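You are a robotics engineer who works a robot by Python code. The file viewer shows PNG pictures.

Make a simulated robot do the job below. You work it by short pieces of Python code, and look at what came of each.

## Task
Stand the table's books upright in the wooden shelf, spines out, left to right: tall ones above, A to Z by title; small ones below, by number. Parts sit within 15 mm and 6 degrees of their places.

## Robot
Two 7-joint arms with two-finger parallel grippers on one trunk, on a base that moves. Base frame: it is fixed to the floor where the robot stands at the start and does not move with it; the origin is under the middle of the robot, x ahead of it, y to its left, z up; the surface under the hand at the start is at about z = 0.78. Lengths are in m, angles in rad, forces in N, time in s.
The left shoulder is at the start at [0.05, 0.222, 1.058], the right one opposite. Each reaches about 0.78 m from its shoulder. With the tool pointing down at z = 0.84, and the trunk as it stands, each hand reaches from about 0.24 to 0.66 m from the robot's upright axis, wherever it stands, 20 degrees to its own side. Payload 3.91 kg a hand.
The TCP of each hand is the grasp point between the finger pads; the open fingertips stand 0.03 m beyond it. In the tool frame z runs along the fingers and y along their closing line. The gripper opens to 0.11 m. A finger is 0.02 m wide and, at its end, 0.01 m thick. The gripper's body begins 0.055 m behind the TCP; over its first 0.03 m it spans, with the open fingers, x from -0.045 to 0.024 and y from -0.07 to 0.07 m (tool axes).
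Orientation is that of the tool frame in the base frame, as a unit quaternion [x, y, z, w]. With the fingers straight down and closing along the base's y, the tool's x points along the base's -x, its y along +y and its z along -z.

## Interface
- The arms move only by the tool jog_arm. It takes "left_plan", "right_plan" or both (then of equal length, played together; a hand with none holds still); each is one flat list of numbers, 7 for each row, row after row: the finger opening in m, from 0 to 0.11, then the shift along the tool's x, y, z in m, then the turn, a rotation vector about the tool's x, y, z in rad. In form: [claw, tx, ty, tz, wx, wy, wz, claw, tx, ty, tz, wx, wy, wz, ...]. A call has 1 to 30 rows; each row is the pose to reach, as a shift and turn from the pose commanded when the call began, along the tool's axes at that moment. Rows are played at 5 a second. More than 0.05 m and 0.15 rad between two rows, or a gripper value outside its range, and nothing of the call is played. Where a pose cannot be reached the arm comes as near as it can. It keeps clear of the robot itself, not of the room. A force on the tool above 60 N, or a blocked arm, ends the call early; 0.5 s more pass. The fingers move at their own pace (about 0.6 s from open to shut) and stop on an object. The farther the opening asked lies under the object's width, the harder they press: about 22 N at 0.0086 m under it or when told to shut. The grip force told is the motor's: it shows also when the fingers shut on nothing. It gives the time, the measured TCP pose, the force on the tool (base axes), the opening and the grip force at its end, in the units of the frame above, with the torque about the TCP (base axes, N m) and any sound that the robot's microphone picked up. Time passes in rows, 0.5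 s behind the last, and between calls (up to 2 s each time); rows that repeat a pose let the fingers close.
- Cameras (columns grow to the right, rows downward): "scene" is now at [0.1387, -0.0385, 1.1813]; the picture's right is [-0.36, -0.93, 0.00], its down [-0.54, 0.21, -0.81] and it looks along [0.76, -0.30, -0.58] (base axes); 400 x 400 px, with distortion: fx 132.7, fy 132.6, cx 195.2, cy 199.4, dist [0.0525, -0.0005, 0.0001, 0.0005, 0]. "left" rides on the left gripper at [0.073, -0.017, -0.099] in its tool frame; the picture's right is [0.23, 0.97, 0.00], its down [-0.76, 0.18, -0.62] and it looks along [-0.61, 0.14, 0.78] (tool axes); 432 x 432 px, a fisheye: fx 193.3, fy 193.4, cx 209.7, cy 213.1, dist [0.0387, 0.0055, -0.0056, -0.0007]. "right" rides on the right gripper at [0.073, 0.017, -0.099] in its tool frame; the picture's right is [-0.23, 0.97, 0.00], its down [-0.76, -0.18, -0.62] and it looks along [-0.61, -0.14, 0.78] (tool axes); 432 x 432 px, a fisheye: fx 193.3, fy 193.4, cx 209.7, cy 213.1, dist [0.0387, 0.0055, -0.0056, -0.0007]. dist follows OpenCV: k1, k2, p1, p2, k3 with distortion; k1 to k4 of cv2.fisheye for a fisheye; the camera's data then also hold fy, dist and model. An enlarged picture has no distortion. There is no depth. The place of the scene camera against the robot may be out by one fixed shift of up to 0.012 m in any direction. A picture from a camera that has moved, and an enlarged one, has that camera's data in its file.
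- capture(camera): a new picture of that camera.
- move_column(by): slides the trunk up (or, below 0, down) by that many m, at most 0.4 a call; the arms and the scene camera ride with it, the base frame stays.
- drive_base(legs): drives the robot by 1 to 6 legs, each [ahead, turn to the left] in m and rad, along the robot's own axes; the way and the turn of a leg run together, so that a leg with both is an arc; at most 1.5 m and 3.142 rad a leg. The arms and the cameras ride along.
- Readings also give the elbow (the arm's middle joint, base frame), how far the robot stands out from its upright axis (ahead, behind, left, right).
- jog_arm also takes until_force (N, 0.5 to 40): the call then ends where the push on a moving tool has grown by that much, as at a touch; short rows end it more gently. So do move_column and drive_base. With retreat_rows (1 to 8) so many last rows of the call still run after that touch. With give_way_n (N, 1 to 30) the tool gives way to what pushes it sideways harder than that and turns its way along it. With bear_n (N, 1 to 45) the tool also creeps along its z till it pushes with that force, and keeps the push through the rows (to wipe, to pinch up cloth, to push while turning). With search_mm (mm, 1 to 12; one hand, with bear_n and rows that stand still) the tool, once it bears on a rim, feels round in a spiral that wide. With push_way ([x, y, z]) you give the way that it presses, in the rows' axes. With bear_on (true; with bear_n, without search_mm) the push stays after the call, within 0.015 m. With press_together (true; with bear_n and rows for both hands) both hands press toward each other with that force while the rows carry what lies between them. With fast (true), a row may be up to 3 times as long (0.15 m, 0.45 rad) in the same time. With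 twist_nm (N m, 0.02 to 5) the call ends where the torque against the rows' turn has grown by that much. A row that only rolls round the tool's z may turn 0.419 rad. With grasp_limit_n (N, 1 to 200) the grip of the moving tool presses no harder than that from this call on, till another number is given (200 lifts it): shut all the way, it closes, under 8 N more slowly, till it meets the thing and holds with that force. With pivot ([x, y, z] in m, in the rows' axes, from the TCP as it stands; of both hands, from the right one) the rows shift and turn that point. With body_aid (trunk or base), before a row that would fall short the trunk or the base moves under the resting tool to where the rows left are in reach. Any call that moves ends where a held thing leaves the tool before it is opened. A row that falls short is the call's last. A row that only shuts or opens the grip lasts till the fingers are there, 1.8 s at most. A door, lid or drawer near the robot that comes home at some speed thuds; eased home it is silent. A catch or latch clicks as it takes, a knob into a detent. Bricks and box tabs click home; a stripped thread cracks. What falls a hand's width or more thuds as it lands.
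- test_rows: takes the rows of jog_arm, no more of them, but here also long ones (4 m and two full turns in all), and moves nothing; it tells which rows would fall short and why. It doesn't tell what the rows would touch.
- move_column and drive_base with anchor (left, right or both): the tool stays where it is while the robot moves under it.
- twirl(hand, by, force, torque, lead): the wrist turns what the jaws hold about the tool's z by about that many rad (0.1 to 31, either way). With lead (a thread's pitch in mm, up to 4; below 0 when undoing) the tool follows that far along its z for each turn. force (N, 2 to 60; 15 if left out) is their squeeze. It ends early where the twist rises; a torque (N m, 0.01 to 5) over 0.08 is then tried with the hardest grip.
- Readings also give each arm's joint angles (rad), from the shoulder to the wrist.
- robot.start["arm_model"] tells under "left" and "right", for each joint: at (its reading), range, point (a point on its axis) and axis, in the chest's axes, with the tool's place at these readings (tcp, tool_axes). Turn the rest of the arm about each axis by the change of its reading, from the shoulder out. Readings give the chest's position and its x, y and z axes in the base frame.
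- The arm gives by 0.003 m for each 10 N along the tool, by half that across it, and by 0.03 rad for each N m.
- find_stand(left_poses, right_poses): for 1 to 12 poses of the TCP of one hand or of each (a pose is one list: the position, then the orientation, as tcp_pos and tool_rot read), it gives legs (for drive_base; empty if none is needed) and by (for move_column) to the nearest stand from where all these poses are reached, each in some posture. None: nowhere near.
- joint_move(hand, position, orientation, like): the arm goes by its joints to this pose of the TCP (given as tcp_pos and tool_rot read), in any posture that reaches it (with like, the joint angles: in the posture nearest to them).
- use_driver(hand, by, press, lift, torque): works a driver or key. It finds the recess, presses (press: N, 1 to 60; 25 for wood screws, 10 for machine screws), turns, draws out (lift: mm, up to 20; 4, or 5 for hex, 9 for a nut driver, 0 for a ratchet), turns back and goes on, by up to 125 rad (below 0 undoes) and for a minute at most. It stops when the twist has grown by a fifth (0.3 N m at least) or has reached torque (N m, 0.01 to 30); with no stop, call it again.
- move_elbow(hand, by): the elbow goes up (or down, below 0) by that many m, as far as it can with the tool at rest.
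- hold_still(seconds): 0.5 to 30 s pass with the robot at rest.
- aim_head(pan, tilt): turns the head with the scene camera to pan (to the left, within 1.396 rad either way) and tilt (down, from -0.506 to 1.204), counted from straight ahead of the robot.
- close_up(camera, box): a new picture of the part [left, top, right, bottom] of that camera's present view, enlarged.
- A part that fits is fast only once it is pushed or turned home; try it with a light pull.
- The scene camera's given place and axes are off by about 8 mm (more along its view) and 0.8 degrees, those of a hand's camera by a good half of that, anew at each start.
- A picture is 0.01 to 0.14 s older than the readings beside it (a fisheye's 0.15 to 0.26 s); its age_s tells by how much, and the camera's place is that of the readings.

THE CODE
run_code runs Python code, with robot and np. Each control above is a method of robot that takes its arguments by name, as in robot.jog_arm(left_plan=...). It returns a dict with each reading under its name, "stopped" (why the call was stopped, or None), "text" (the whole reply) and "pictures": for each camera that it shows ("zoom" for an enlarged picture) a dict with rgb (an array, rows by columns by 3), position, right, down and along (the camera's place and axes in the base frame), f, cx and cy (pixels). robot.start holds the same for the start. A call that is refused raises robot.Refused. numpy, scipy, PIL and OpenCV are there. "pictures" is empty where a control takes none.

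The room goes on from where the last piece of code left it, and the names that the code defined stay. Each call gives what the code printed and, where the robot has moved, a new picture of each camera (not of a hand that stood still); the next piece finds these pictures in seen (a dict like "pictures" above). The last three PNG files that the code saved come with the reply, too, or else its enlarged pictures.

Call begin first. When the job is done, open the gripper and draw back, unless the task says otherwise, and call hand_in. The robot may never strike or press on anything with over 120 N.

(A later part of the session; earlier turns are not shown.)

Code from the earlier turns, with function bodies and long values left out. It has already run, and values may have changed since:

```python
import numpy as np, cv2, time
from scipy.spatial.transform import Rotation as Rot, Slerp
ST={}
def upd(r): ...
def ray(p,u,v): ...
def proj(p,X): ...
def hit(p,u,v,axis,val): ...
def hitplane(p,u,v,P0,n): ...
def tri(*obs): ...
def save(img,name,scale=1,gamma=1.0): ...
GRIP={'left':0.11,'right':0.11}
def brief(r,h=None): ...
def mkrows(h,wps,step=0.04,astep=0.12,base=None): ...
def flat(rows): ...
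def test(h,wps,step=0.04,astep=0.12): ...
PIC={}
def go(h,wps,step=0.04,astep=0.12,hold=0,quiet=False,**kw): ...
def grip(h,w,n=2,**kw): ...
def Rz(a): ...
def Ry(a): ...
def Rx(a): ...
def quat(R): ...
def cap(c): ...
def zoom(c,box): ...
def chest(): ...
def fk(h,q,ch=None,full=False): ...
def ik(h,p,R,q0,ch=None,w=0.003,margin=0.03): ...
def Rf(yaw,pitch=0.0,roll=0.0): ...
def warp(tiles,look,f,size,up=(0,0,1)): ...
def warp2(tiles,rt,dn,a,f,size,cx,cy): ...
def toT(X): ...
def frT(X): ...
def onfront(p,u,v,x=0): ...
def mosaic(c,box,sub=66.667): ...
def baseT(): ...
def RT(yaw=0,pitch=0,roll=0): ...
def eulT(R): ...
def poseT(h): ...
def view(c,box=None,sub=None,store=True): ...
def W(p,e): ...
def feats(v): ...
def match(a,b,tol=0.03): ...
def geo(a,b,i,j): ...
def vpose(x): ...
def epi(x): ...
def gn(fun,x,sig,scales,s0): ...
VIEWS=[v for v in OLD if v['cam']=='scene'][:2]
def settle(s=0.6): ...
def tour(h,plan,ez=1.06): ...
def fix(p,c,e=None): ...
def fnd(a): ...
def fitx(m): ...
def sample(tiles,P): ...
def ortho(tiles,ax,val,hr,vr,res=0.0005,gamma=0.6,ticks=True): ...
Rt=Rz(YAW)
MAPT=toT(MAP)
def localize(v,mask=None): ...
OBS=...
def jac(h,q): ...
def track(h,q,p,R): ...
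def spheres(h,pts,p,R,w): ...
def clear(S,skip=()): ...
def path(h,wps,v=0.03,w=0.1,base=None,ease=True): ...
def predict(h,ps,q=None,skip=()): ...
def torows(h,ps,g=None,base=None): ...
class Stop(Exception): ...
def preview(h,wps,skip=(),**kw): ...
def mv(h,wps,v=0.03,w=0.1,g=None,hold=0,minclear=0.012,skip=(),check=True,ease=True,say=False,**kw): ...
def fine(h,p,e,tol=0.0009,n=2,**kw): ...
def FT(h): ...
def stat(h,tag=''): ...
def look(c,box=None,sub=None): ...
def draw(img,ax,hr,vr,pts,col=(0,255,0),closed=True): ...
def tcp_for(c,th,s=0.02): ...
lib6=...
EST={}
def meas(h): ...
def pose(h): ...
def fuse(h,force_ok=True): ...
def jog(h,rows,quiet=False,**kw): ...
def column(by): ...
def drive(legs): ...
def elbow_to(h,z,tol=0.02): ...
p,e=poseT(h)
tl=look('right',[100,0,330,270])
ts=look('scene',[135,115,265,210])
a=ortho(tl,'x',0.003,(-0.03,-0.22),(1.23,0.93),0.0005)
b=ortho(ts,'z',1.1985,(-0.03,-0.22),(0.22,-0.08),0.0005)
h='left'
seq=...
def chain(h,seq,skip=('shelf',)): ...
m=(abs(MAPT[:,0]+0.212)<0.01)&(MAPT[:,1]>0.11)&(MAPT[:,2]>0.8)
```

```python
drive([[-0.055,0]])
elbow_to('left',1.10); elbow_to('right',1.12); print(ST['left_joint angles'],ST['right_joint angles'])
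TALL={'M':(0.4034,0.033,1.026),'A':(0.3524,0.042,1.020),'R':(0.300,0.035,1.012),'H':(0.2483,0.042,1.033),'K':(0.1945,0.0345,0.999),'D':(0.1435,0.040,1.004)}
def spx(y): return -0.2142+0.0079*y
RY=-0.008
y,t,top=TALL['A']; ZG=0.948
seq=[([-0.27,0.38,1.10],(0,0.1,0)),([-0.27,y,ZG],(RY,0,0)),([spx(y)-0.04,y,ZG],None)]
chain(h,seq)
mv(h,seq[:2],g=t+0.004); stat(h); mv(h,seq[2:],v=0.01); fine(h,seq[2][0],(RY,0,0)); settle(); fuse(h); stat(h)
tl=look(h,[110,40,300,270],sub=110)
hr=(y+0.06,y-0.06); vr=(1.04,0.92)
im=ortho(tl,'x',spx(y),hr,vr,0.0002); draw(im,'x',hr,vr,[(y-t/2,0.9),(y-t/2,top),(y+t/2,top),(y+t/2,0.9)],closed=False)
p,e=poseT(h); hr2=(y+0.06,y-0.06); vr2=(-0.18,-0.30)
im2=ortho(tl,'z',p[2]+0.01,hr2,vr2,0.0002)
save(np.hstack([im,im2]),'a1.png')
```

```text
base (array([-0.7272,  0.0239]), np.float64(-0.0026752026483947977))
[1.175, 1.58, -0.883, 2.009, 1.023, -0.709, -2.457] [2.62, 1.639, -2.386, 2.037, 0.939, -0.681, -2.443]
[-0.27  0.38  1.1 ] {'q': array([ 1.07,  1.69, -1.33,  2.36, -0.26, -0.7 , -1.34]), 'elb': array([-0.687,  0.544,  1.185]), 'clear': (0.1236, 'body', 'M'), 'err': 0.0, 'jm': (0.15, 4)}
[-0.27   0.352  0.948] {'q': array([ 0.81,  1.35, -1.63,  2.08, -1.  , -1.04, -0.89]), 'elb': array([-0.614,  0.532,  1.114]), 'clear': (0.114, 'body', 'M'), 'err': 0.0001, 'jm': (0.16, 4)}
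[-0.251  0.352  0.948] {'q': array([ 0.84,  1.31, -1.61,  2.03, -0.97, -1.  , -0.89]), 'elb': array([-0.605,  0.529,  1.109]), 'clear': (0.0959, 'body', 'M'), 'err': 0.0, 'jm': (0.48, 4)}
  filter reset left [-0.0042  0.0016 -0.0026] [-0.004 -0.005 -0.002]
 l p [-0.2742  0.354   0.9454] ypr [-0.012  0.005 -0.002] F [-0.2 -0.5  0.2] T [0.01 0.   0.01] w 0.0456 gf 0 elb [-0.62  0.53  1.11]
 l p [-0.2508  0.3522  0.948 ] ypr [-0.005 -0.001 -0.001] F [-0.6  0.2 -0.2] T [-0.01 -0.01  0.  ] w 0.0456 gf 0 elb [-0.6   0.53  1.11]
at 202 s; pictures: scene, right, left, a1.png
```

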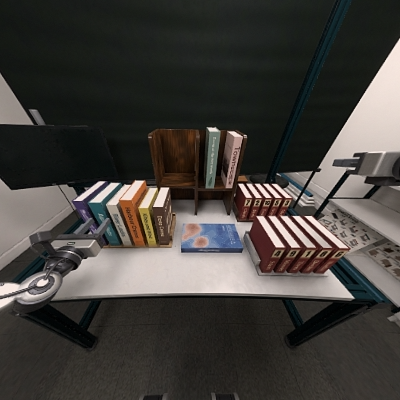

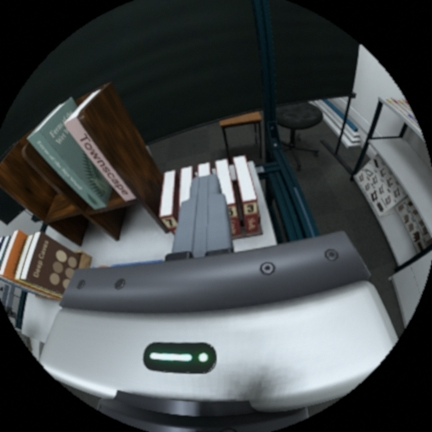

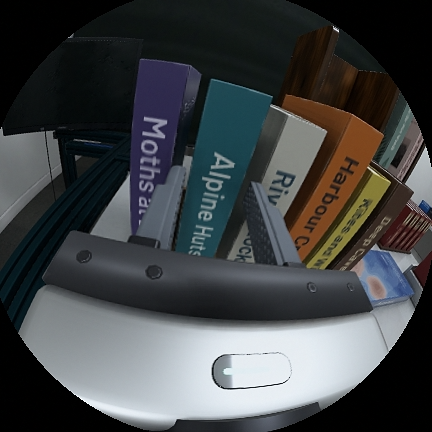

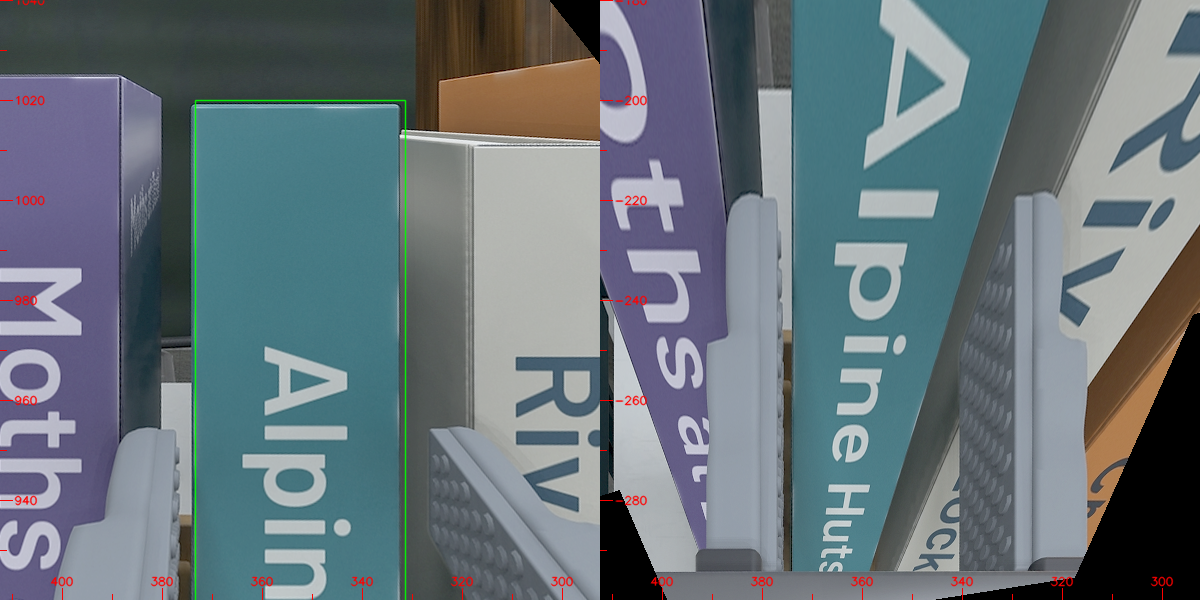

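```python
r=mv(h,[([spx(y)-0.004,y,ZG],(RY,0,0))],v=0.005,until_force=3); stat(h)
if r['stopped']: raise Stop('touch')
r=grip(h,0.0,n=3,quiet=True); stat(h,'closed')
def spine_view(h,y):
    tl=look(h,[120,0,310,190],sub=190); p,e=poseT(h)
    return ortho(tl,'x',p[0]+0.004,(p[1]+0.05,p[1]-0.05),(p[2]+0.11,p[2]+0.01),0.00025)
settle(); a=spine_view(h,y)
r=mv(h,[([spx(y)-0.004,y,ZG+0.012],(RY,0,0))],v=0.004,hold=5); stat(h,'lifted')
settle(2); stat(h); b=spine_view(h,y)
save(np.hstack([a,b]),'a1.png')
```

```text
l p [-0.2152  0.3523  0.9481] ypr [-0.009 -0.001  0.001] F [-0.7  0.3 -0.2] T [ 0.01 -0.01  0.  ] w 0.0456 gf 0 elb [-0.59  0.52  1.1 ]
closed l p [-0.215   0.3522  0.9482] ypr [-0.009 -0.001  0.002] F [-1.1 -0.7  1. ] T [0.02 0.05 0.03] w 0.0423 gf 22 elb [-0.59  0.52  1.1 ]
lifted l p [-0.2154  0.3524  0.96  ] ypr [-0.008  0.     0.   ] F [ 0.1  0.3 -7.3] T [0.02 0.37 0.02] w 0.0423 gf 22 elb [-0.59  0.52  1.11]
 l p [-0.2154  0.3524  0.96  ] ypr [-0.008  0.     0.   ] F [ 0.2 -0.4 -6.9] T [0.01 0.41 0.02] w 0.0423 gf 22 elb [-0.59  0.52  1.11]
at 210 s; pictures: scene, left, a1.png
```

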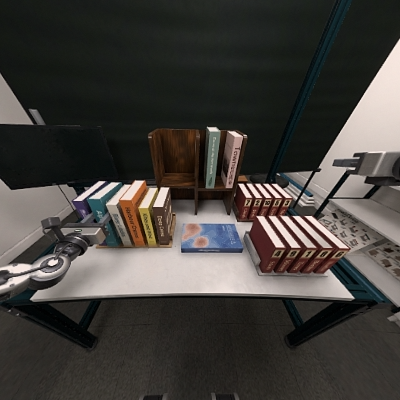

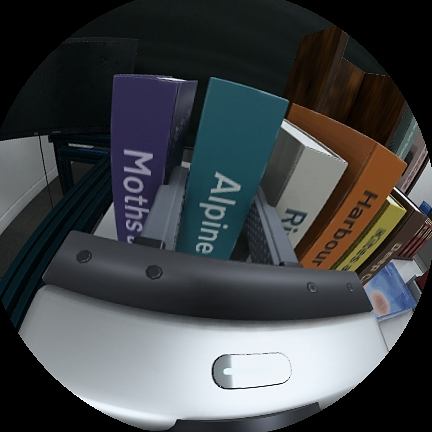

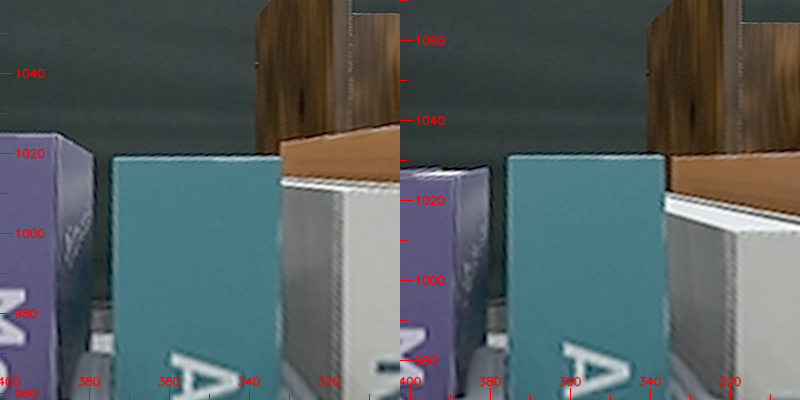

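```python
x0=spx(y)
mv(h,[([x0-0.004-0.032,y,ZG+0.010],(RY,0,0))],v=0.008); stat(h,'pulled')
mv(h,[([x0-0.004-0.032,y,ZG+0.0005],(RY,0,0))],v=0.003,hold=3); stat(h,'down')
grip(h,t+0.004,n=3,quiet=True); stat(h,'open'); settle()
tl=look(h,[120,0,310,190],sub=190); p,e=poseT(h)
save(ortho(tl,'x',p[0]+0.004,(p[1]+0.05,p[1]-0.05),(p[2]+0.11,p[2]+0.01),0.00025),'a1.png')
ts=look('scene',[60,170,150,260])
save(ortho(ts,'z',0.788,(0.45,0.25),(-0.17,-0.29),0.0003),'a2.png')
```

```text
pulled l p [-0.2474  0.3524  0.958 ] ypr [-0.008  0.     0.   ] F [ 2.2  0.5 -6.1] T [-0.04  0.05  0.01] w 0.0423 gf 22 elb [-0.6   0.53  1.11]
  filter reset left [-0.0003  0.0005  0.0044] [-0.     0.021 -0.   ]
down l p [-0.2477  0.3529  0.9529] ypr [-0.008 -0.021 -0.   ] F [-4.1  0.   1. ] T [-0.01 -0.4   0.02] w 0.0423 gf 22 elb [-0.6   0.53  1.11]
open l p [-0.2481  0.3524  0.9519] ypr [-0.008 -0.025 -0.   ] F [-0.8  0.8  0.2] T [-0.01  0.01 -0.03] w 0.0458 gf 0 elb [-0.6   0.53  1.11]
at 216 s; pictures: scene, left, a1.png, a2.png
```

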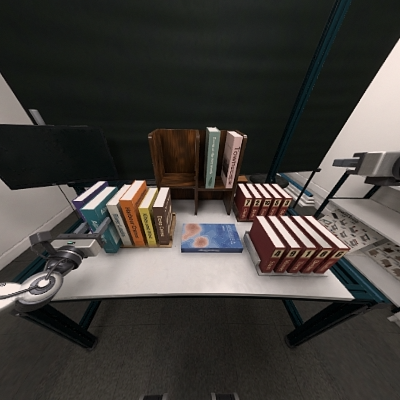

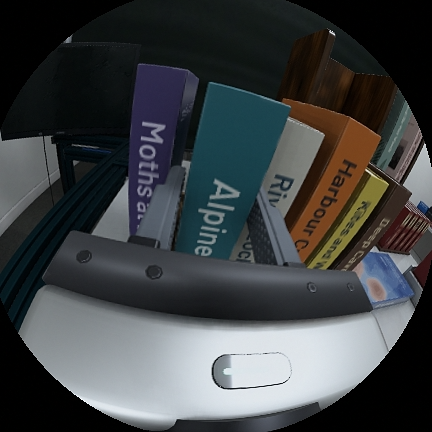

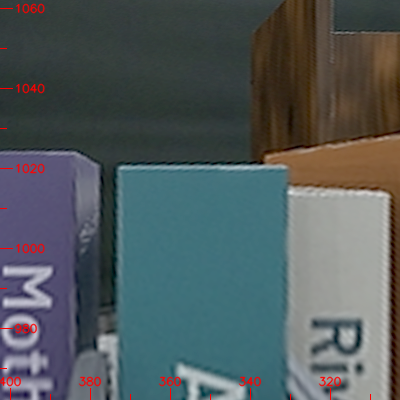

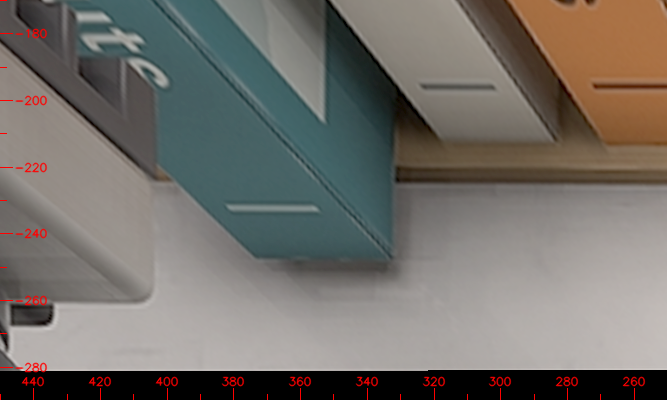

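```python
def raw(h):
    p,R=meas(h); print('   raw',toT(p).round(4),eulT(R).round(3),'chest',ST['chest position'])
raw(h)
mv(h,[([-0.245,y,ZG],(RY,0,0))],v=0.005,hold=2); stat(h); raw(h)
fine(h,[-0.245,y,ZG],(RY,0,0)); stat(h); raw(h)
r=mv(h,[([-0.225,y,ZG],(RY,0,0))],v=0.005,until_force=3); stat(h); raw(h)
if r['stopped']: raise Stop('touch')
r=grip(h,0.0,n=3,quiet=True); stat(h,'closed')
def spine_view(h,d=0.022):
    tl=look(h,[120,0,310,190],sub=190); p,e=poseT(h)
    return ortho(tl,'x',p[0]-d,(p[1]+0.05,p[1]-0.05),(p[2]+0.11,p[2]+0.01),0.00025)
settle(); a=spine_view(h)
r=mv(h,[([-0.225,y,ZG+0.015],(RY,0,0))],v=0.004,hold=5); stat(h,'lifted'); raw(h)
settle(2); stat(h); b=spine_view(h)
save(np.hstack([a,b]),'a1.png')
```

```text
raw [-0.2486  0.3519  0.9508] [-0.011 -0.03   0.001] chest [0.0529, -0.1956, 1.1691]
  filter reset left [ 0.0017 -0.0006 -0.0024] [ 0.001 -0.025 -0.001]
 l p [-0.2433  0.3518  0.9456] ypr [-0.007  0.025 -0.001] F [-0.  -0.7  0.9] T [ 0.   -0.01  0.02] w 0.0458 gf 0 elb [-0.6   0.53  1.11]
   raw [-0.2433  0.3518  0.9456] [-0.007  0.025 -0.001] chest [0.0529, -0.1956, 1.1691]
 l p [-0.2455  0.3525  0.9474] ypr [-0.009  0.001 -0.001] F [ 0.  -0.6 -0.1] T [ 0.03 -0.    0.02] w 0.0458 gf 0 elb [-0.6   0.53  1.1 ]
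   raw [-0.246   0.3526  0.9468] [-0.01   0.001 -0.002] chest [0.0529, -0.1957, 1.1691]
 l p [-0.2249  0.3526  0.9479] ypr [-0.008  0.    -0.001] F [ 0.5 -0.7 -1.5] T [ 0.02  0.   -0.02] w 0.0458 gf 0 elb [-0.59  0.52  1.1 ]
   raw [-0.2247  0.3531  0.9477] [-0.008  0.001 -0.003] chest [0.0529, -0.1956, 1.1691]
closed l p [-0.2248  0.3525  0.948 ] ypr [-0.009 -0.    -0.001] F [ 0.7 -1.6  0.6] T [-0.13 -0.01  0.02] w 0.0421 gf 22 elb [-0.59  0.52  1.1 ]
lifted l p [-0.225   0.3524  0.963 ] ypr [-0.008  0.     0.   ] F [-0.1 -0.7 -8.5] T [-0.01  0.44 -0.01] w 0.0421 gf 22 elb [-0.6   0.53  1.11]
   raw [-0.2246  0.3523  0.9641] [-0.011  0.005  0.002] chest [0.055, -0.1958, 1.168]
 l p [-0.225   0.3524  0.963 ] ypr [-0.008  0.     0.   ] F [ 0.6  0.3 -8.9] T [-0.03  0.45 -0.01] w 0.0421 gf 22 elb [-0.6   0.53  1.11]
at 226 s; pictures: scene, left, a1.png
```

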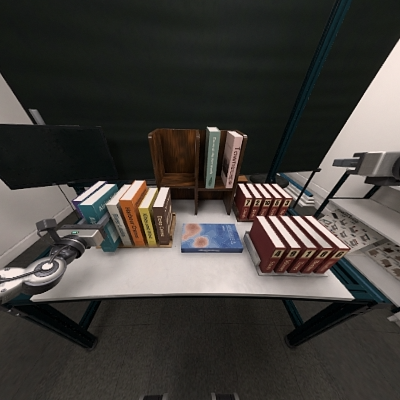

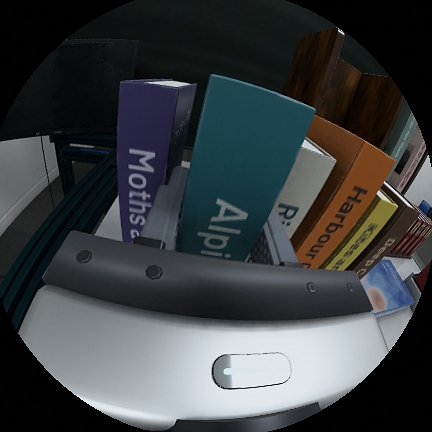

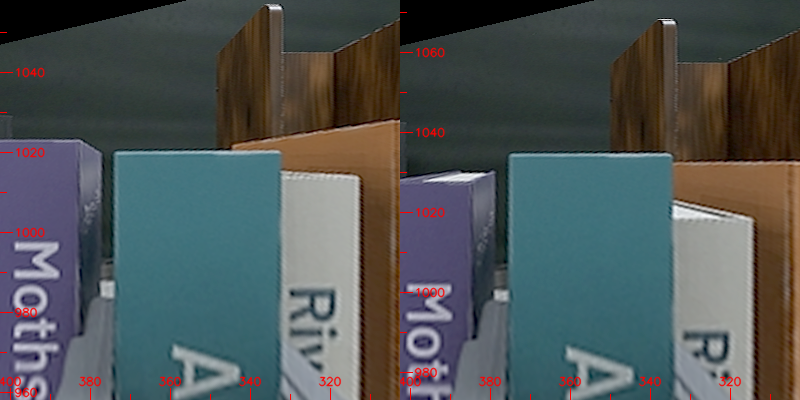

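```python
src=r'''
BAD={'left':0,'right':0}
def fuse(h,moved=True):
    p,R,n=EST[h]; a,B=meas(h); dp=a-p; dr=Rot.from_matrix(R.T@B).as_rotvec()
    if not moved: return
    if np.linalg.norm(dp)>0.0035 or np.linalg.norm(dr)>0.014:
        BAD[h]+=1; print('  off by',(dp@Rt).round(4),dr.round(3),'n',BAD[h])
        if BAD[h]>=3 or np.linalg.norm(dp)>0.012: EST[h]=[a,B,1]; BAD[h]=0; print('  filter reset')
        return
    BAD[h]=0
    n=min(n+1,7); EST[h]=[p+dp/n,R@Rot.from_rotvec(dr/n).as_matrix(),n]
def jog(h,rows,quiet=False,**kw):
    p0,R0=pose(h)
    r=robot.jog_arm(**{h+'_plan':flat(rows)},**kw); upd(r); GRIP[h]=rows[-1][0]; PIC.update(r['pictures'])
    if r['stopped'] or 'out of reach' in r['text'] or any(k in kw for k in ('bear_n','give_way_n','pivot','body_aid')): EST.pop(h,None)
    else:
        EST[h][0]=p0+R0@np.array(rows[-1][1:4]); EST[h][1]=R0@Rot.from_rotvec(rows[-1][4:7]).as_matrix(); fuse(h,np.abs(rows[-1][1:]).max()>1e-5)
    if not quiet or r['stopped']: brief(r,h)
    else:
        known=('time_s','left_','right_','trunk travel','robot x','stands out','chest ','head pan','at ','left joints allow','right joints allow')
        ex=[l for l in r['text'].split('\n') if not l.startswith(known) and 'mean' not in l]
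        if ex: print('  >>',' | '.join(ex))
    return r
def toolpic(h,tl):
    """tiles re-expressed in the tool frame of the reading that came with them"""
    p,R=meas(h); out=[]
    for t in tl:
        q=dict(t); q['position']=R.T@(t['position']-p)
        for k in ('right','down','along'): q[k]=R.T@t[k]
        out.append(q)
    return out
def spine_edges(h,d,x,t):
    """left and right edges (tool y) of the held spine at tool x, on the plane tool z=-d"""
    r=robot.close_up(camera=h,box=[115.,0.,325.,210.]); upd({k:v for k,v in r.items() if k.startswith(h)})
    tl=toolpic(h,[fix(r['pictures']['zoom'],h)])
    ys=np.arange(-t/2-0.008,t/2+0.008,0.0001); xs=np.arange(x-0.004,x+0.004,0.0004)
    Y,X=np.meshgrid(ys,xs); im=sample(tl,np.stack([X,Y,np.full_like(X,-d)],-1)).astype(float).mean(0)
    g=np.linalg.norm(cv2.GaussianBlur(np.gradient(im,axis=0),(1,9),2),axis=1)
    out=[]
    for c in (-t/2,t/2):
        m=np.where(abs(ys-c)<0.004)[0]; k=m[g[m].argmax()]; w=g[k-4:k+5]**2; out.append((ys[k-4:k+5]*w).sum()/w.sum())
    return np.array(out)
'''
open('/workdir/lib7.py','w').write(src); exec(src)
for i in range(3):
    e=spine_edges(h,0.022,0.055,t); print(ST['time_s'],e,e[1]-e[0]); settle(4)
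save(spine_view(h),'a1.png')
```

```text
226.2 [-0.0227  0.0184] 0.04112368749475226
230.2 [-0.0228  0.0178] 0.04058342874888539
234.2 [-0.0226  0.0175] 0.040074809642398235
at 238 s; pictures: scene, a1.png
```

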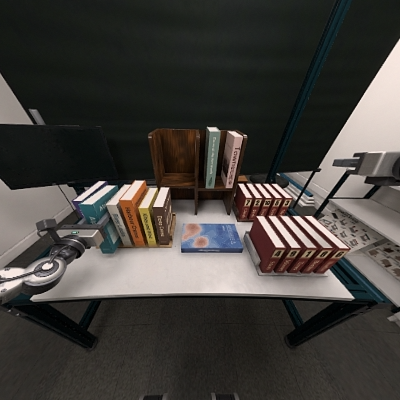

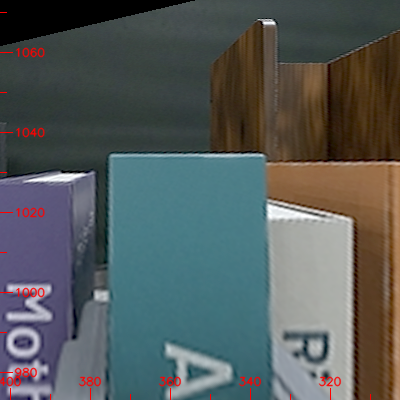

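```python
mv(h,[([-0.225,y,ZG+0.001],(RY,0,0))],v=0.004,hold=2); stat(h,'down')
grip(h,t+0.005,n=3,quiet=True); stat(h,'open')
mv(h,[([-0.228,y,ZG+0.002],(RY,0,0)),([-0.225,y,ZG],(RY,0,0))],v=0.005,hold=2); stat(h); settle()
ts=look('scene',[60,170,150,260])
save(ortho(ts,'z',0.788,(0.45,0.25),(-0.17,-0.29),0.0003),'a2.png')
r=grip(h,0.0,n=3,quiet=True); stat(h,'closed'); settle(0.5)
e0=spine_edges(h,0.022,0.055,t); print(e0,e0[1]-e0[0])
seq=[([-0.225,y,1.215],(RY,0,0)),([-0.16,0.158,1.215],(0,0,0)),([-0.034,0.158,1.215],None),([-0.034,0.158,1.14],None)]
chain(h,seq)
```

```text
off by [-0.0004  0.0004  0.005 ] [-0.003  0.028  0.   ] n 1
down l p [-0.225   0.3524  0.949 ] ypr [-0.008  0.     0.   ] F [-3.8  0.2  2.6] T [-0.11 -0.28  0.01] w 0.0419 gf 22 elb [-0.6   0.52  1.1 ]
open l p [-0.225   0.3524  0.949 ] ypr [-0.008  0.     0.   ] F [ 0.   0.3 -0.1] T [-0.01  0.02  0.01] w 0.0473 gf 0 elb [-0.59  0.53  1.1 ]
 l p [-0.2251  0.3525  0.948 ] ypr [-0.008  0.    -0.   ] F [ 0.3  0.1 -0.2] T [-0.01 -0.    0.04] w 0.0473 gf 0 elb [-0.6   0.52  1.1 ]
closed l p [-0.2251  0.3525  0.948 ] ypr [-0.008  0.    -0.   ] F [1.  0.  0.7] T [ 0.    0.03 -0.04] w 0.0418 gf 22 elb [-0.6   0.52  1.1 ]
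[-0.0226  0.0209] 0.0435282621639166
[-0.225  0.352  1.215] {'q': array([ 1.42,  1.49, -1.24,  2.26,  0.26, -0.79, -1.79]), 'elb': array([-0.63 ,  0.541,  1.169]), 'clear': (0.0696, 'body', 'M'), 'err': 0.0, 'jm': (0.24, 4)}
[-0.16   0.158  1.215] {'q': array([ 1.48,  0.71, -1.31,  2.04,  0.09, -1.33, -1.79]), 'elb': array([-0.439,  0.426,  1.153]), 'clear': (0.1373, 'body', 'H'), 'err': 0.0, 'jm': (0.25, 4)}
[-0.034  0.158  1.215] {'q': array([ 1.51,  0.51, -1.33,  1.46,  0.07, -0.95, -1.82]), 'elb': array([-0.407,  0.374,  1.158]), 'clear': (0.1308, 'fore', 'H'), 'err': 0.0, 'jm': (0.52, 4)}
[-0.034  0.158  1.14 ] {'q': array([ 1.37,  0.52, -1.36,  1.47, -0.12, -0.93, -1.68]), 'elb': array([-0.412,  0.376,  1.119]), 'clear': (0.0626, 'body', 'H'), 'err': 0.0, 'jm': (0.92, 2)}
at 245 s; pictures: scene, left, a2.png
```

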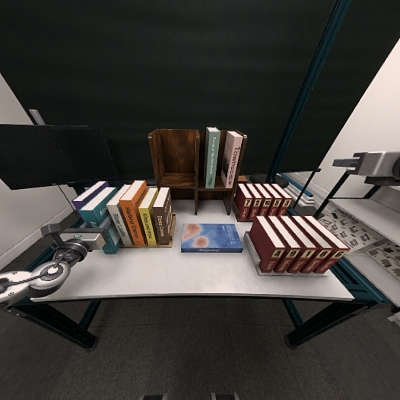

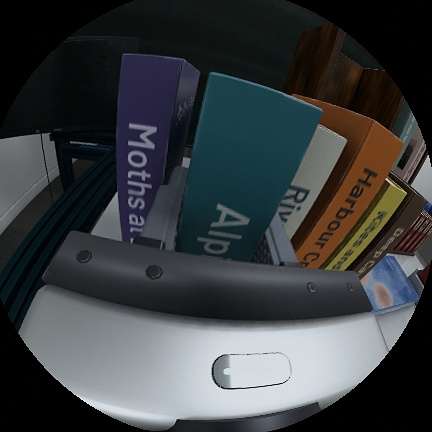

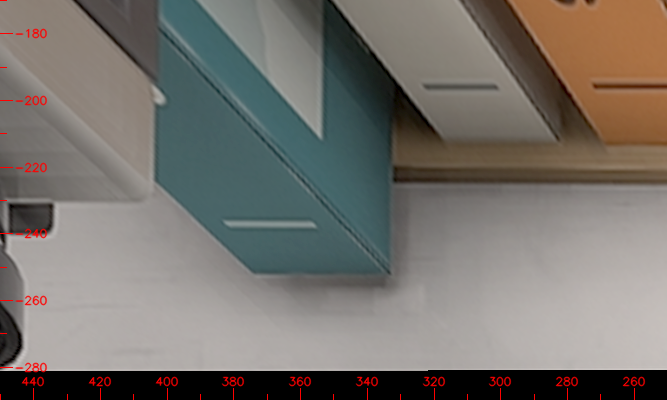

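```python
grip(h,t+0.005,n=3,quiet=True)
mv(h,[([-0.230,y,ZG],(RY,0,0))],v=0.005,hold=1)
r=grip(h,0.0,n=3,quiet=True); stat(h,'closed'); settle(0.5)
e0=spine_edges(h,0.022,0.055,t); w0=e0[1]-e0[0]; print(e0,w0); t0=ST['time_s']
def cat(h,segs):
    b=pose(h); ps=[]
    for wp,v in segs:
        ps+=path(h,[wp],v=v,base=b); b=ps[-1]
    return ps
def play(h,ps,g=None,skip=('shelf',),minclear=0.012,**kw):
    pr=predict(h,ps,skip=skip)
    if pr['clear'][0]<minclear or pr['err']>0.002: raise Stop(str(pr))
    while ps:
        r=jog(h,torows(h,ps[:30],g),quiet=True,**kw); ps=ps[30:]
        if r['stopped'] or 'out of reach' in r['text']: raise Stop(str(r['stopped'])+r['text'][-300:])
    return r
ps=cat(h,[(([-0.230,y,ZG+0.01],(RY,0,0)),0.01),(([-0.230,y,1.215],None),0.04),(([-0.16,0.157,1.215],(0,-0.01,0)),0.04),(([-0.034,0.157,1.215],(0,-0.02,0)),0.03),(([-0.034,0.159,1.185],(0,-0.03,0)),0.02)])
print(len(ps)); play(h,ps); stat(h); raw(h)
e1=spine_edges(h,0.022,0.055,t); th=(w0/(e1[1]-e1[0])-1)*0.077/0.055; print(e1,'sag',th,'dt',ST['time_s']-t0)
ts=look('scene',[120,100,230,210]); p,e=poseT(h)
save(ortho(ts,'y',p[1]-t/2,(-0.10,0.16),(1.29,0.95),0.0005),'a1.png')
```

```text
closed l p [-0.2298  0.3526  0.948 ] ypr [-0.008  0.     0.001] F [ 0.3 -0.6  0.3] T [-0.01 -0.01  0.03] w 0.0421 gf 22 elb [-0.59  0.52  1.1 ]
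[-0.021   0.0207] 0.041700590723390586
26
 l p [-0.034   0.1591  1.1849] ypr [ 0.    -0.029  0.   ] F [ 0.2  0.5 -8.7] T [-0.01  0.44  0.01] w 0.0421 gf 22 elb [-0.41  0.38  1.14]
   raw [-0.0339  0.1595  1.1841] [ 0.    -0.023  0.002] chest [0.0552, -0.1966, 1.1639]
[-0.0215  0.0184] sag 0.06385896597265997 dt 6.300000000000011
at 254 s; pictures: scene, left, a1.png
```

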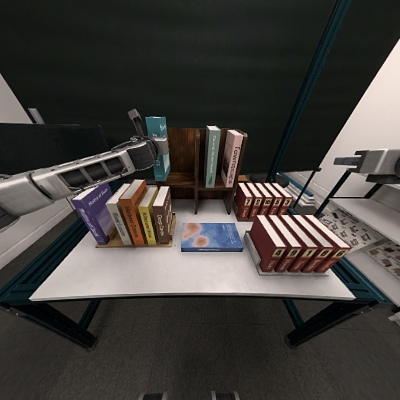

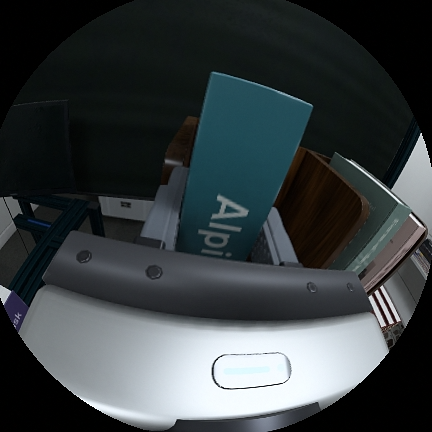

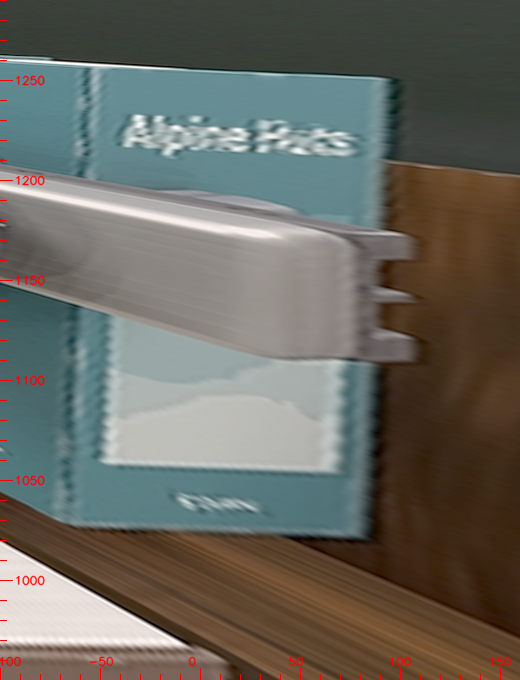

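```python
ps=cat(h,[(([-0.034,0.161,1.165],(0,-0.08,0)),0.015),(([-0.034,0.162,1.14],None),0.015),(([-0.034,0.1645,1.136],None),0.004),(([-0.034,0.1645,1.132],None),0.002)])
play(h,ps+[ps[-1]]*2); stat(h,'down'); raw(h)
F,T=FT(h)
if F[2]<-4:
    mv(h,[([-0.034,0.1645,1.130],(0,-0.08,0))],v=0.002,check=False,hold=2); stat(h,'down2'); raw(h)
F,T=FT(h)
if F[2]>-5:
    grip(h,t+0.02,n=2,quiet=True); stat(h,'open')
    mv(h,[([-0.11,0.1645,1.135],(0,0,0))],v=0.02,skip=('shelf',),hold=2); settle(0.5)
    tl=look(h,[100,0,330,270]); save(ortho(tl,'x',-0.055,(0.23,0.09),(1.23,1.0),0.0004),'a1.png')
```

```text
down l p [-0.0337  0.1645  1.1323] ypr [ 0.   -0.08 -0.  ] F [-0.4  0.2 -4.1] T [-0.    0.39  0.  ] w 0.0417 gf 22 elb [-0.42  0.38  1.1 ]
   raw [-0.0322  0.1643  1.134 ] [ 0.    -0.078 -0.   ] chest [0.0548, -0.1966, 1.1639]
  off by [-0.0001  0.0004  0.0045] [0.    0.007 0.001] n 1
down2 l p [-0.034   0.1645  1.13  ] ypr [-0.   -0.08 -0.  ] F [-1.2 -0.3  1.3] T [-0.01  0.19  0.01] w 0.0417 gf 22 elb [-0.42  0.38  1.1 ]
   raw [-0.0341  0.1649  1.1345] [ 0.    -0.087  0.001] chest [0.0539, -0.1965, 1.165]
open l p [-0.034   0.1645  1.13  ] ypr [-0.   -0.08 -0.  ] F [-1.  -0.2 -0.3] T [0.01 0.   0.01] w 0.0622 gf 0 elb [-0.42  0.38  1.1 ]
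at 262 s; pictures: scene, left, a1.png
```

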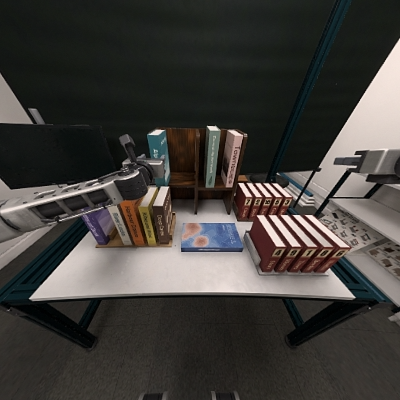

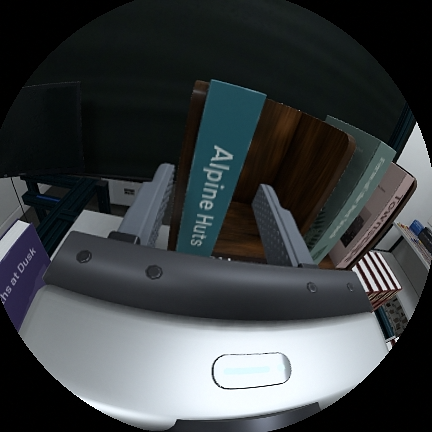

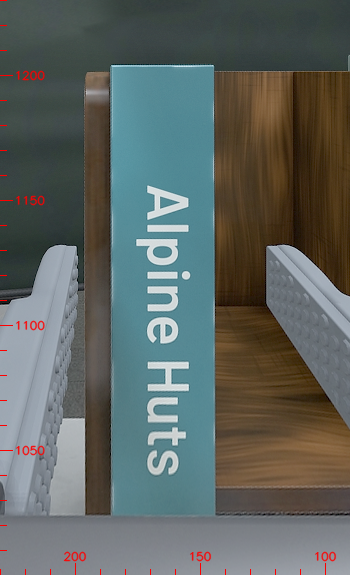

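```python
def push(h,y,z,pitch,x0=-0.098,x1=-0.028,guard=14,back=(-0.12,0.06)):
    mv(h,[([x0-0.01,y,z+0.04],(0,pitch*0.7,0)),([x0,y,z],(0,pitch,0))],g=0.0,skip=('shelf',),v=0.025,hold=1)
    r=mv(h,[([(x0+x1)/2+0.012,y,z],(0,pitch,0))],v=0.005,until_force=guard,skip=('shelf',),minclear=0.006); stat(h,'mid')
    if r['stopped']: raise Stop('push stopped')
    r=mv(h,[([x1,y,z],(0,pitch,0))],v=0.005,until_force=guard,skip=('shelf',),minclear=0.006); stat(h,'end')
    mv(h,[([x1-0.02,y,z+0.003],(0,pitch,0)),([back[0],y,z+back[1]],(0,0.25,0))],skip=('shelf',),hold=2,minclear=0.006); settle(0.5)
OBS.pop('A')
push(h,0.1652,1.05,0.55)
tl=look(h,[100,0,330,270]); ts=look('scene',[135,115,265,210])
a=ortho(tl,'x',0.003,(0.22,0.05),(1.23,0.93),0.0005); b=ortho(ts,'z',1.2055,(0.22,0.05),(0.22,-0.08),0.0005)
save(np.hstack([a,b]),'a1.png')
```

```text
Traceback (most recent call last):
  File "code46", line 9, in <module>
    push(h,0.1652,1.05,0.55)
    ~~~~^^^^^^^^^^^^^^^^^^^^
  File "code46", line 3, in push
    mv(h,[([x0-0.01,y,z+0.04],(0,pitch*0.7,0)),([x0,y,z],(0,pitch,0))],g=0.0,skip=('shelf',),v=0.025,hold=1)
    ~~^^^^^^^^^^^^^^^^^^^^^^^^^^^^^^^^^^^^^^^^^^^^^^^^^^^^^^^^^^^^^^^^^^^^^^^^^^^^^^^^^^^^^^^^^^^^^^^^^^^^^^
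Stop: clearance {'q': array([ 1.36,  0.61, -1.34,  1.66,  0.51, -1.19, -1.99]), 'elb': array([-0.426,  0.399,  1.116]), 'clear': (0.0086, 'body', 'H'), 'err': 0.0, 'jm': (0.67, 4)}
at 262 s; pictures: none, as the robot has not moved
```

```python
push(h,0.1652,1.054,0.62)
tl=look(h,[100,0,330,270]); ts=look('scene',[135,115,265,210])
a=ortho(tl,'x',0.003,(0.22,0.05),(1.23,0.93),0.0005); b=ortho(ts,'z',1.2055,(0.22,0.05),(0.22,-0.08),0.0005)
save(np.hstack([a,b]),'a1.png')
```

```text
mid l p [-0.051   0.165   1.0541] ypr [0.    0.619 0.   ] F [-4.2  0.7  1.6] T [ 0.02 -0.04  0.03] w 0.0000 gf 17 elb [-0.41  0.37  1.13]
end l p [-0.028   0.1653  1.0541] ypr [0.    0.619 0.   ] F [-3.8 -0.2  2.3] T [ 0.02  0.01 -0.05] w 0.0000 gf 17 elb [-0.4   0.35  1.13]
at 271 s; pictures: scene, left, a1.png
```

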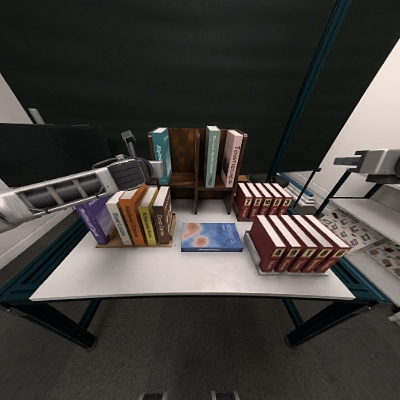

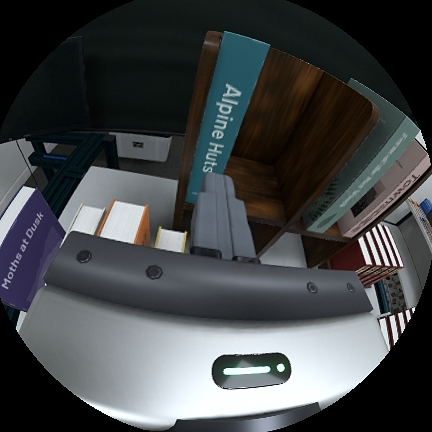

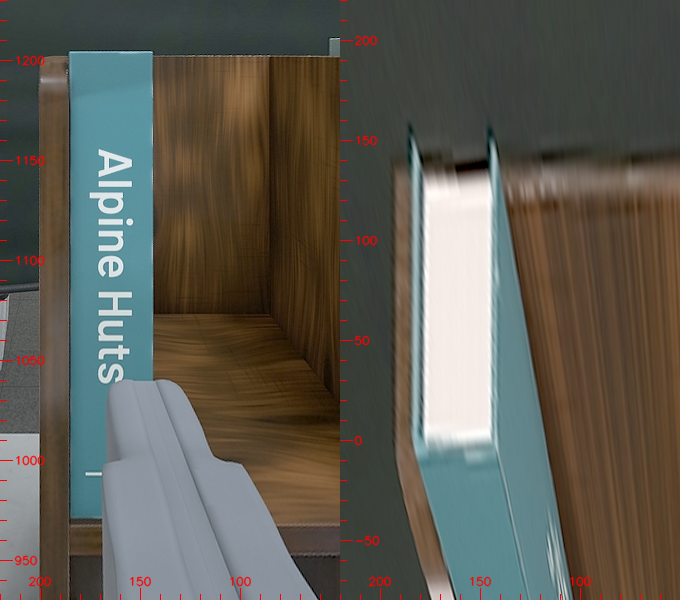

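```python
src=r'''
HELD={}
def pick_tall(n,h='left',ZG=0.948,ZP=0.89,pull=0.032,depth=0.0515):
    y,t,top=TALL[n]; x0=spx(y); E=(RY,0,0)
    p,_=poseT(h)
    mv(h,[([-0.265,y,max(1.09,min(p[2],1.14))],(RY,0.1,0)),([-0.268,y,ZP],E)],g=t+0.004,v=0.035,hold=1)
    mv(h,[([x0-0.04,y,ZP],E)],v=0.01,hold=1); mv(h,[([x0-0.036,y,ZP],E)],check=False,hold=1); fine(h,[x0-0.036,y,ZP],E); stat(h,'pre')
    r=mv(h,[([x0-0.004,y,ZP],E)],v=0.005,until_force=3,skip=(n,))
    if r['stopped']: stat(h); raise Stop('touch on the way in')
    grip(h,0.0,n=3,quiet=True); stat(h,'tip')
    if abs(ST[h+'_gripper_width']-t)>0.003: raise Stop('width')
    mv(h,[([x0-0.004-pull,y,ZP+0.001],E)],v=0.008,hold=1); stat(h,'pulled')
    grip(h,t+0.005,n=3,quiet=True)
    mv(h,[([x0-0.004-pull,y,ZG],E)],v=0.02,hold=1)
    xg=x0-pull+depth-0.03
    r=mv(h,[([xg,y,ZG],E)],v=0.005,until_force=3)
    if r['stopped']: stat(h); raise Stop('touch on regrip')
    grip(h,0.0,n=3,quiet=True); stat(h,'deep'); settle(0.5)
    xr=min(0.055,top-ZG-0.012); e0=spine_edges(h,depth-0.03,xr,t); print(e0,e0[1]-e0[0])
    HELD[h]=dict(n=n,t=t,w0=e0[1]-e0[0],xr=xr,d=depth-0.03,hb=ZG-0.788+0.0005,xg=xg,y=y)
def sag(h):
    H=HELD[h]; e=spine_edges(h,H['d'],H['xr'],H['t']); return (H['w0']/(e[1]-e[0])-1)*(0.099-H['d'])/H['xr']
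def setdown(h,x,y,z,pitch,wt,roll=0.0,yaw=0.0):
    """lower in small steps until the board bears most of the weight"""
    E=(yaw,pitch,roll)
    for dz in (0.0,-0.0015,-0.003,-0.0045,-0.006):
        mv(h,[([x,y,z+dz],E)],v=0.002,check=False,hold=3); F,T=FT(h); stat(h,'down %.4f'%dz)
        if F[2]>-0.55*wt: return z+dz
    raise Stop('no support')
'''
open('/workdir/lib8.py','w').write(src); exec(src)
pick_tall('D')
ts=look('scene',[110,190,190,270]); y=TALL['D'][0]
save(ortho(ts,'z',0.788,(y+0.09,y-0.09),(-0.17,-0.29),0.0004),'a1.png')
```

```text
pre l p [-0.249   0.1437  0.8901] ypr [-0.008 -0.001  0.001] F [ 0.3  0.1 -0.2] T [-0.03  0.03  0.01] w 0.0443 gf 0 elb [-0.49  0.41  1.  ]
tip l p [-0.217   0.1435  0.8898] ypr [-0.008 -0.     0.001] F [-1.4 -0.4  0.3] T [-0.04  0.02  0.03] w 0.0398 gf 22 elb [-0.48  0.4   1.  ]
pulled l p [-0.249   0.1434  0.8907] ypr [-0.007  0.     0.   ] F [ 1.   0.8 -3.9] T [-0.03  0.03  0.05] w 0.0398 gf 22 elb [-0.48  0.4   1.  ]
deep l p [-0.2234  0.1435  0.948 ] ypr [-0.008  0.     0.   ] F [-0.6  1.   0.2] T [ 0.01  0.01 -0.08] w 0.0399 gf 22 elb [-0.47  0.41  1.03]
[-0.022   0.0176] 0.039555618251825866
at 286 s; pictures: scene, left, a1.png
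```

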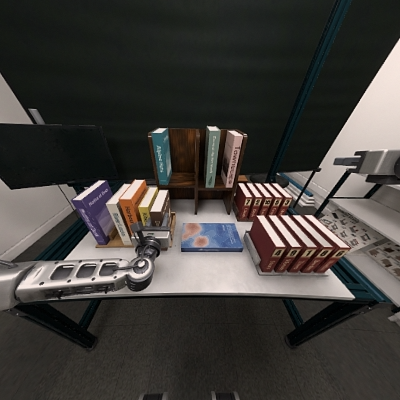

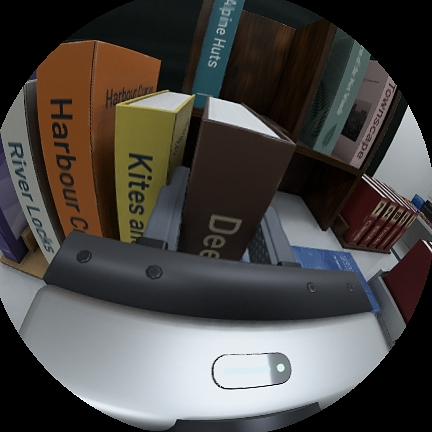

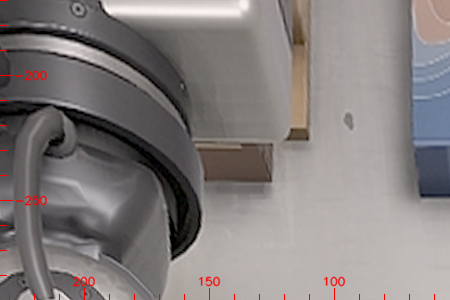

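```python
H=HELD[h]; xg,y=H['xg'],H['y']; yt=0.1225; ZB=0.9735; zt=ZB+H['hb']
ps=cat(h,[(([xg,y,ZG+0.01],(RY,0,0)),0.01),(([xg,y,1.18],None),0.04),(([-0.17,yt-0.008,1.175],(0,-0.01,0)),0.04),(([-0.034,yt-0.008,1.165],(0,-0.04,0)),0.03)])
print(len(ps)); play(h,ps); stat(h); raw(h); wt=-FT(h)[0][2]
th=sag(h); print('sag',th); pc=-min(max(th,0)+0.014,0.1)
ps=cat(h,[(([-0.034,yt-0.003,zt+0.007],(0,pc,0)),0.012),(([-0.034,yt,zt+0.003],None),0.003)])
play(h,ps); z=setdown(h,-0.034,yt,zt,pc,wt)
grip(h,H['t']+0.02,n=2,quiet=True); OBS.pop('D')
mv(h,[([-0.11,yt,z+0.002],(0,0,0))],v=0.02,skip=('shelf',),hold=2); settle(0.5)
tl=look(h,[100,0,330,270]); save(ortho(tl,'x',-0.053,(0.2,0.05),(1.23,1.0),0.0004),'a1.png')
```

```text
17
  off by [-0.0006 -0.0007  0.0002] [-0.007 -0.018 -0.002] n 1
 l p [-0.034   0.1145  1.165 ] ypr [-0.   -0.04 -0.  ] F [-0.7 -0.5 -7.5] T [0.03 0.45 0.01] w 0.0399 gf 22 elb [-0.4   0.34  1.13]
   raw [-0.0346  0.1138  1.1652] [-0.007 -0.022 -0.002] chest [0.0536, -0.1953, 1.1675]
sag 0.1039616346242757
down 0.0000 l p [-0.034   0.1226  1.134 ] ypr [-0.001 -0.1   -0.   ] F [-0.3  0.  -7.6] T [ 0.    0.42 -0.03] w 0.0402 gf 22 elb [-0.4   0.35  1.11]
down -0.0015 l p [-0.034   0.1225  1.1324] ypr [-0.001 -0.1   -0.   ] F [ 0.4  0.7 -7.8] T [ 0.01  0.43 -0.02] w 0.0400 gf 22 elb [-0.4   0.35  1.1 ]
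down -0.0030 l p [-0.034   0.1224  1.1311] ypr [ 0.001 -0.101 -0.   ] F [ 1.1 -1.5 -4.8] T [ 0.01  0.23 -0.03] w 0.0400 gf 22 elb [-0.4   0.35  1.11]
down -0.0045 l p [-0.034   0.1224  1.1298] ypr [ 0.  -0.1  0. ] F [-0.7 -0.7  0.4] T [0.03 0.27 0.03] w 0.0400 gf 22 elb [-0.4   0.35  1.11]
at 300 s; pictures: scene, left, a1.png
```

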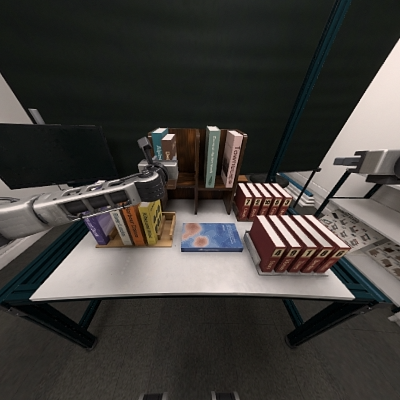

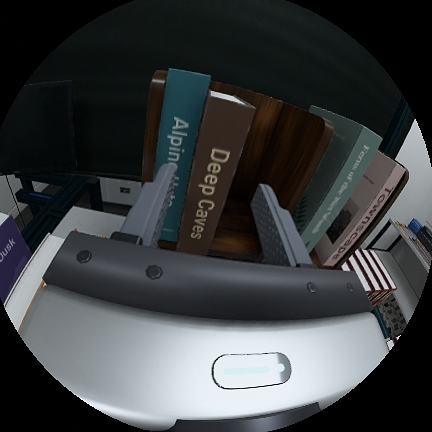

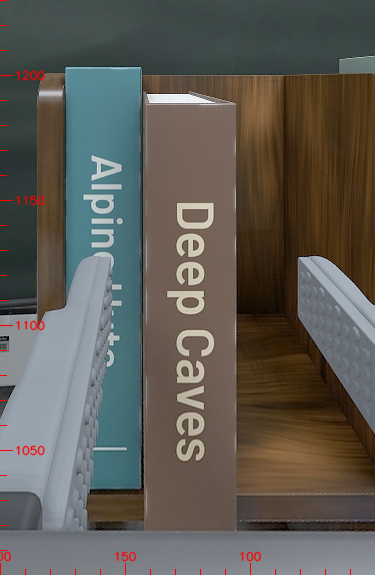

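```python
push(h,0.1232,1.036,0.55,x0=-0.092)
def check(h,hr,ztop):
    tl=look(h,[100,0,330,270]); ts=look('scene',[135,115,265,210])
    a=ortho(tl,'x',0.003,hr,(1.23,0.93),0.0005); b=ortho(ts,'z',ztop,hr,(0.22,-0.08),0.0005)
    save(np.hstack([a,b]),'a1.png')
check(h,(0.22,0.0),1.1895)
```

```text
mid l p [-0.0482  0.1231  1.0362] ypr [-0.    0.55  0.  ] F [-3.1  0.1  1.8] T [ 0.02 -0.01  0.02] w 0.0000 gf 17 elb [-0.39  0.34  1.11]
end l p [-0.028   0.1232  1.0361] ypr [0.   0.55 0.  ] F [-3.3 -0.5  0.1] T [-0.01 -0.01 -0.02] w 0.0000 gf 18 elb [-0.39  0.33  1.12]
at 308 s; pictures: scene, left, a1.png
```

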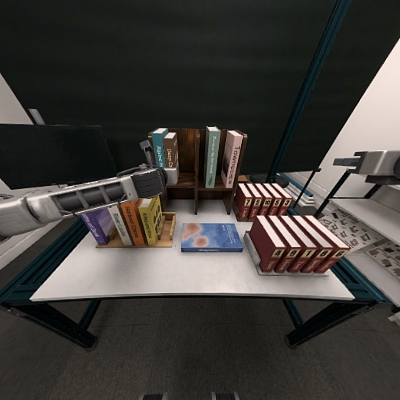

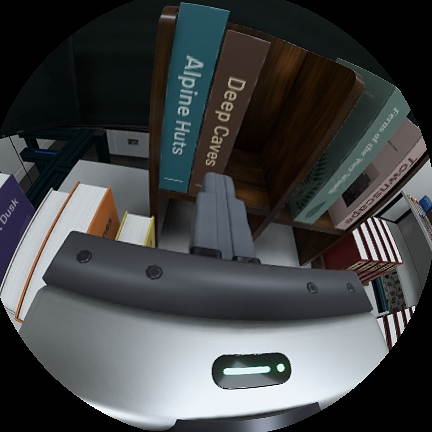

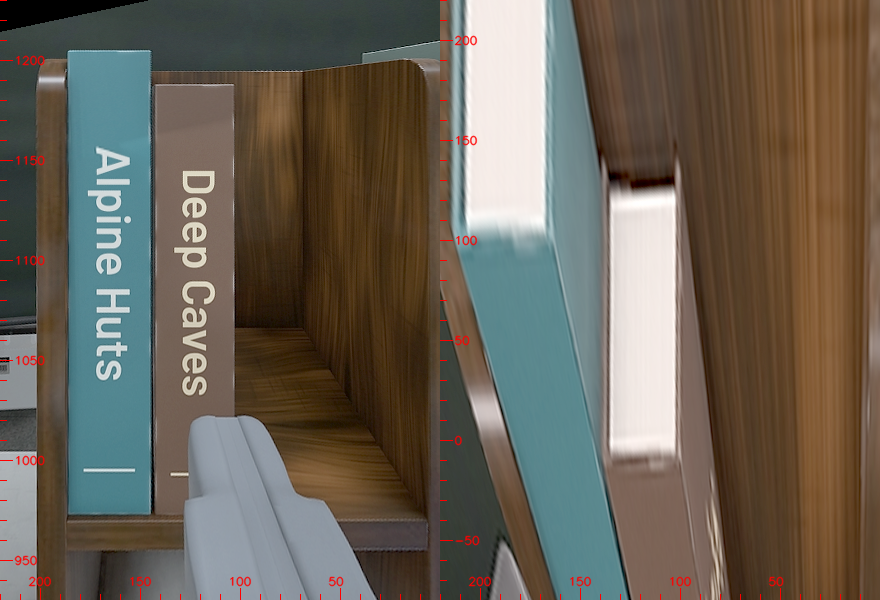

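```python
mv('left',[([-0.2,0.36,1.16],(0,0.2,0))],say=True); print(ST['left_joint angles'])
h='right'; print(ST['right_joint angles']); stat(h)
yF=-0.0678; ZF=1.11
seq=[([-0.16,-0.25,1.14],(0,0.1,0)),([-0.06,yF,ZF],(0,0,0)),([0.025,yF,ZF],None),([-0.15,yF,ZF+0.025],None),([-0.15,0.073,ZF+0.025],None),([-0.034,0.073,ZF+0.025],None)]
chain(h,seq)
```

```text
l p [-0.2     0.36    1.1599] ypr [-0.   0.2  0. ] F [ 0.5 -0.5 -0.5] T [ 0.02 -0.03 -0.03] w 0.0000 gf 17 elb [-0.61  0.54  1.16]
[1.37, 1.419, -1.241, 2.15, 0.466, -0.794, -1.962]
[2.623, 1.635, -2.377, 2.035, 0.956, -0.689, -2.454]
 r p [-0.2242 -0.4003  1.1693] ypr [ 0.001  0.3   -0.001] F [0.5 0.4 0. ] T [-0.    0.01  0.03] w 0.0000 gf 18 elb [-0.67 -0.5   1.16]
[-0.16 -0.25  1.14] {'q': array([ 2.16,  1.06, -2.3 ,  2.07,  0.03, -0.89, -1.26]), 'elb': array([-0.539, -0.45 ,  1.243]), 'clear': (0.1629, 'body', 4), 'err': 0.0002, 'jm': (0.12, 3)}
[-0.06  -0.068  1.11 ] {'q': array([ 1.83,  0.35, -2.13,  1.53,  0.04, -1.09, -1.07]), 'elb': array([-0.4  , -0.285,  1.227]), 'clear': (0.1463, 'body', 4), 'err': 0.0, 'jm': (0.28, 3)}
[ 0.025 -0.068  1.11 ] {'q': array([ 1.72,  0.17, -2.12,  1.01,  0.05, -0.78, -1.07]), 'elb': array([-0.384, -0.233,  1.199]), 'clear': (0.1701, 'body', 4), 'err': 0.0, 'jm': (0.44, 3)}
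[-0.15  -0.068  1.135] {'q': array([ 1.95,  0.46, -2.12,  1.94,  0.1 , -1.36, -1.11]), 'elb': array([-0.421, -0.317,  1.258]), 'clear': (0.1717, 'body', 7), 'err': 0.0, 'jm': (0.44, 3)}
[-0.15   0.073  1.135] {'q': array([ 1.86,  0.03, -1.99,  1.61,  0.25, -1.46, -1.16]), 'elb': array([-0.39 , -0.19 ,  1.243]), 'clear': (0.1006, 'body', 'K'), 'err': 0.0, 'jm': (0.43, 2)}
[-0.034  0.073  1.135] {'q': array([ 1.75, -0.09, -2.02,  1.03,  0.23, -1.04, -1.23]), 'elb': array([-0.387, -0.154,  1.21 ]), 'clear': (0.1006, 'body', 'K'), 'err': 0.0, 'jm': (0.31, 2)}
at 311 s; pictures: scene, left
```

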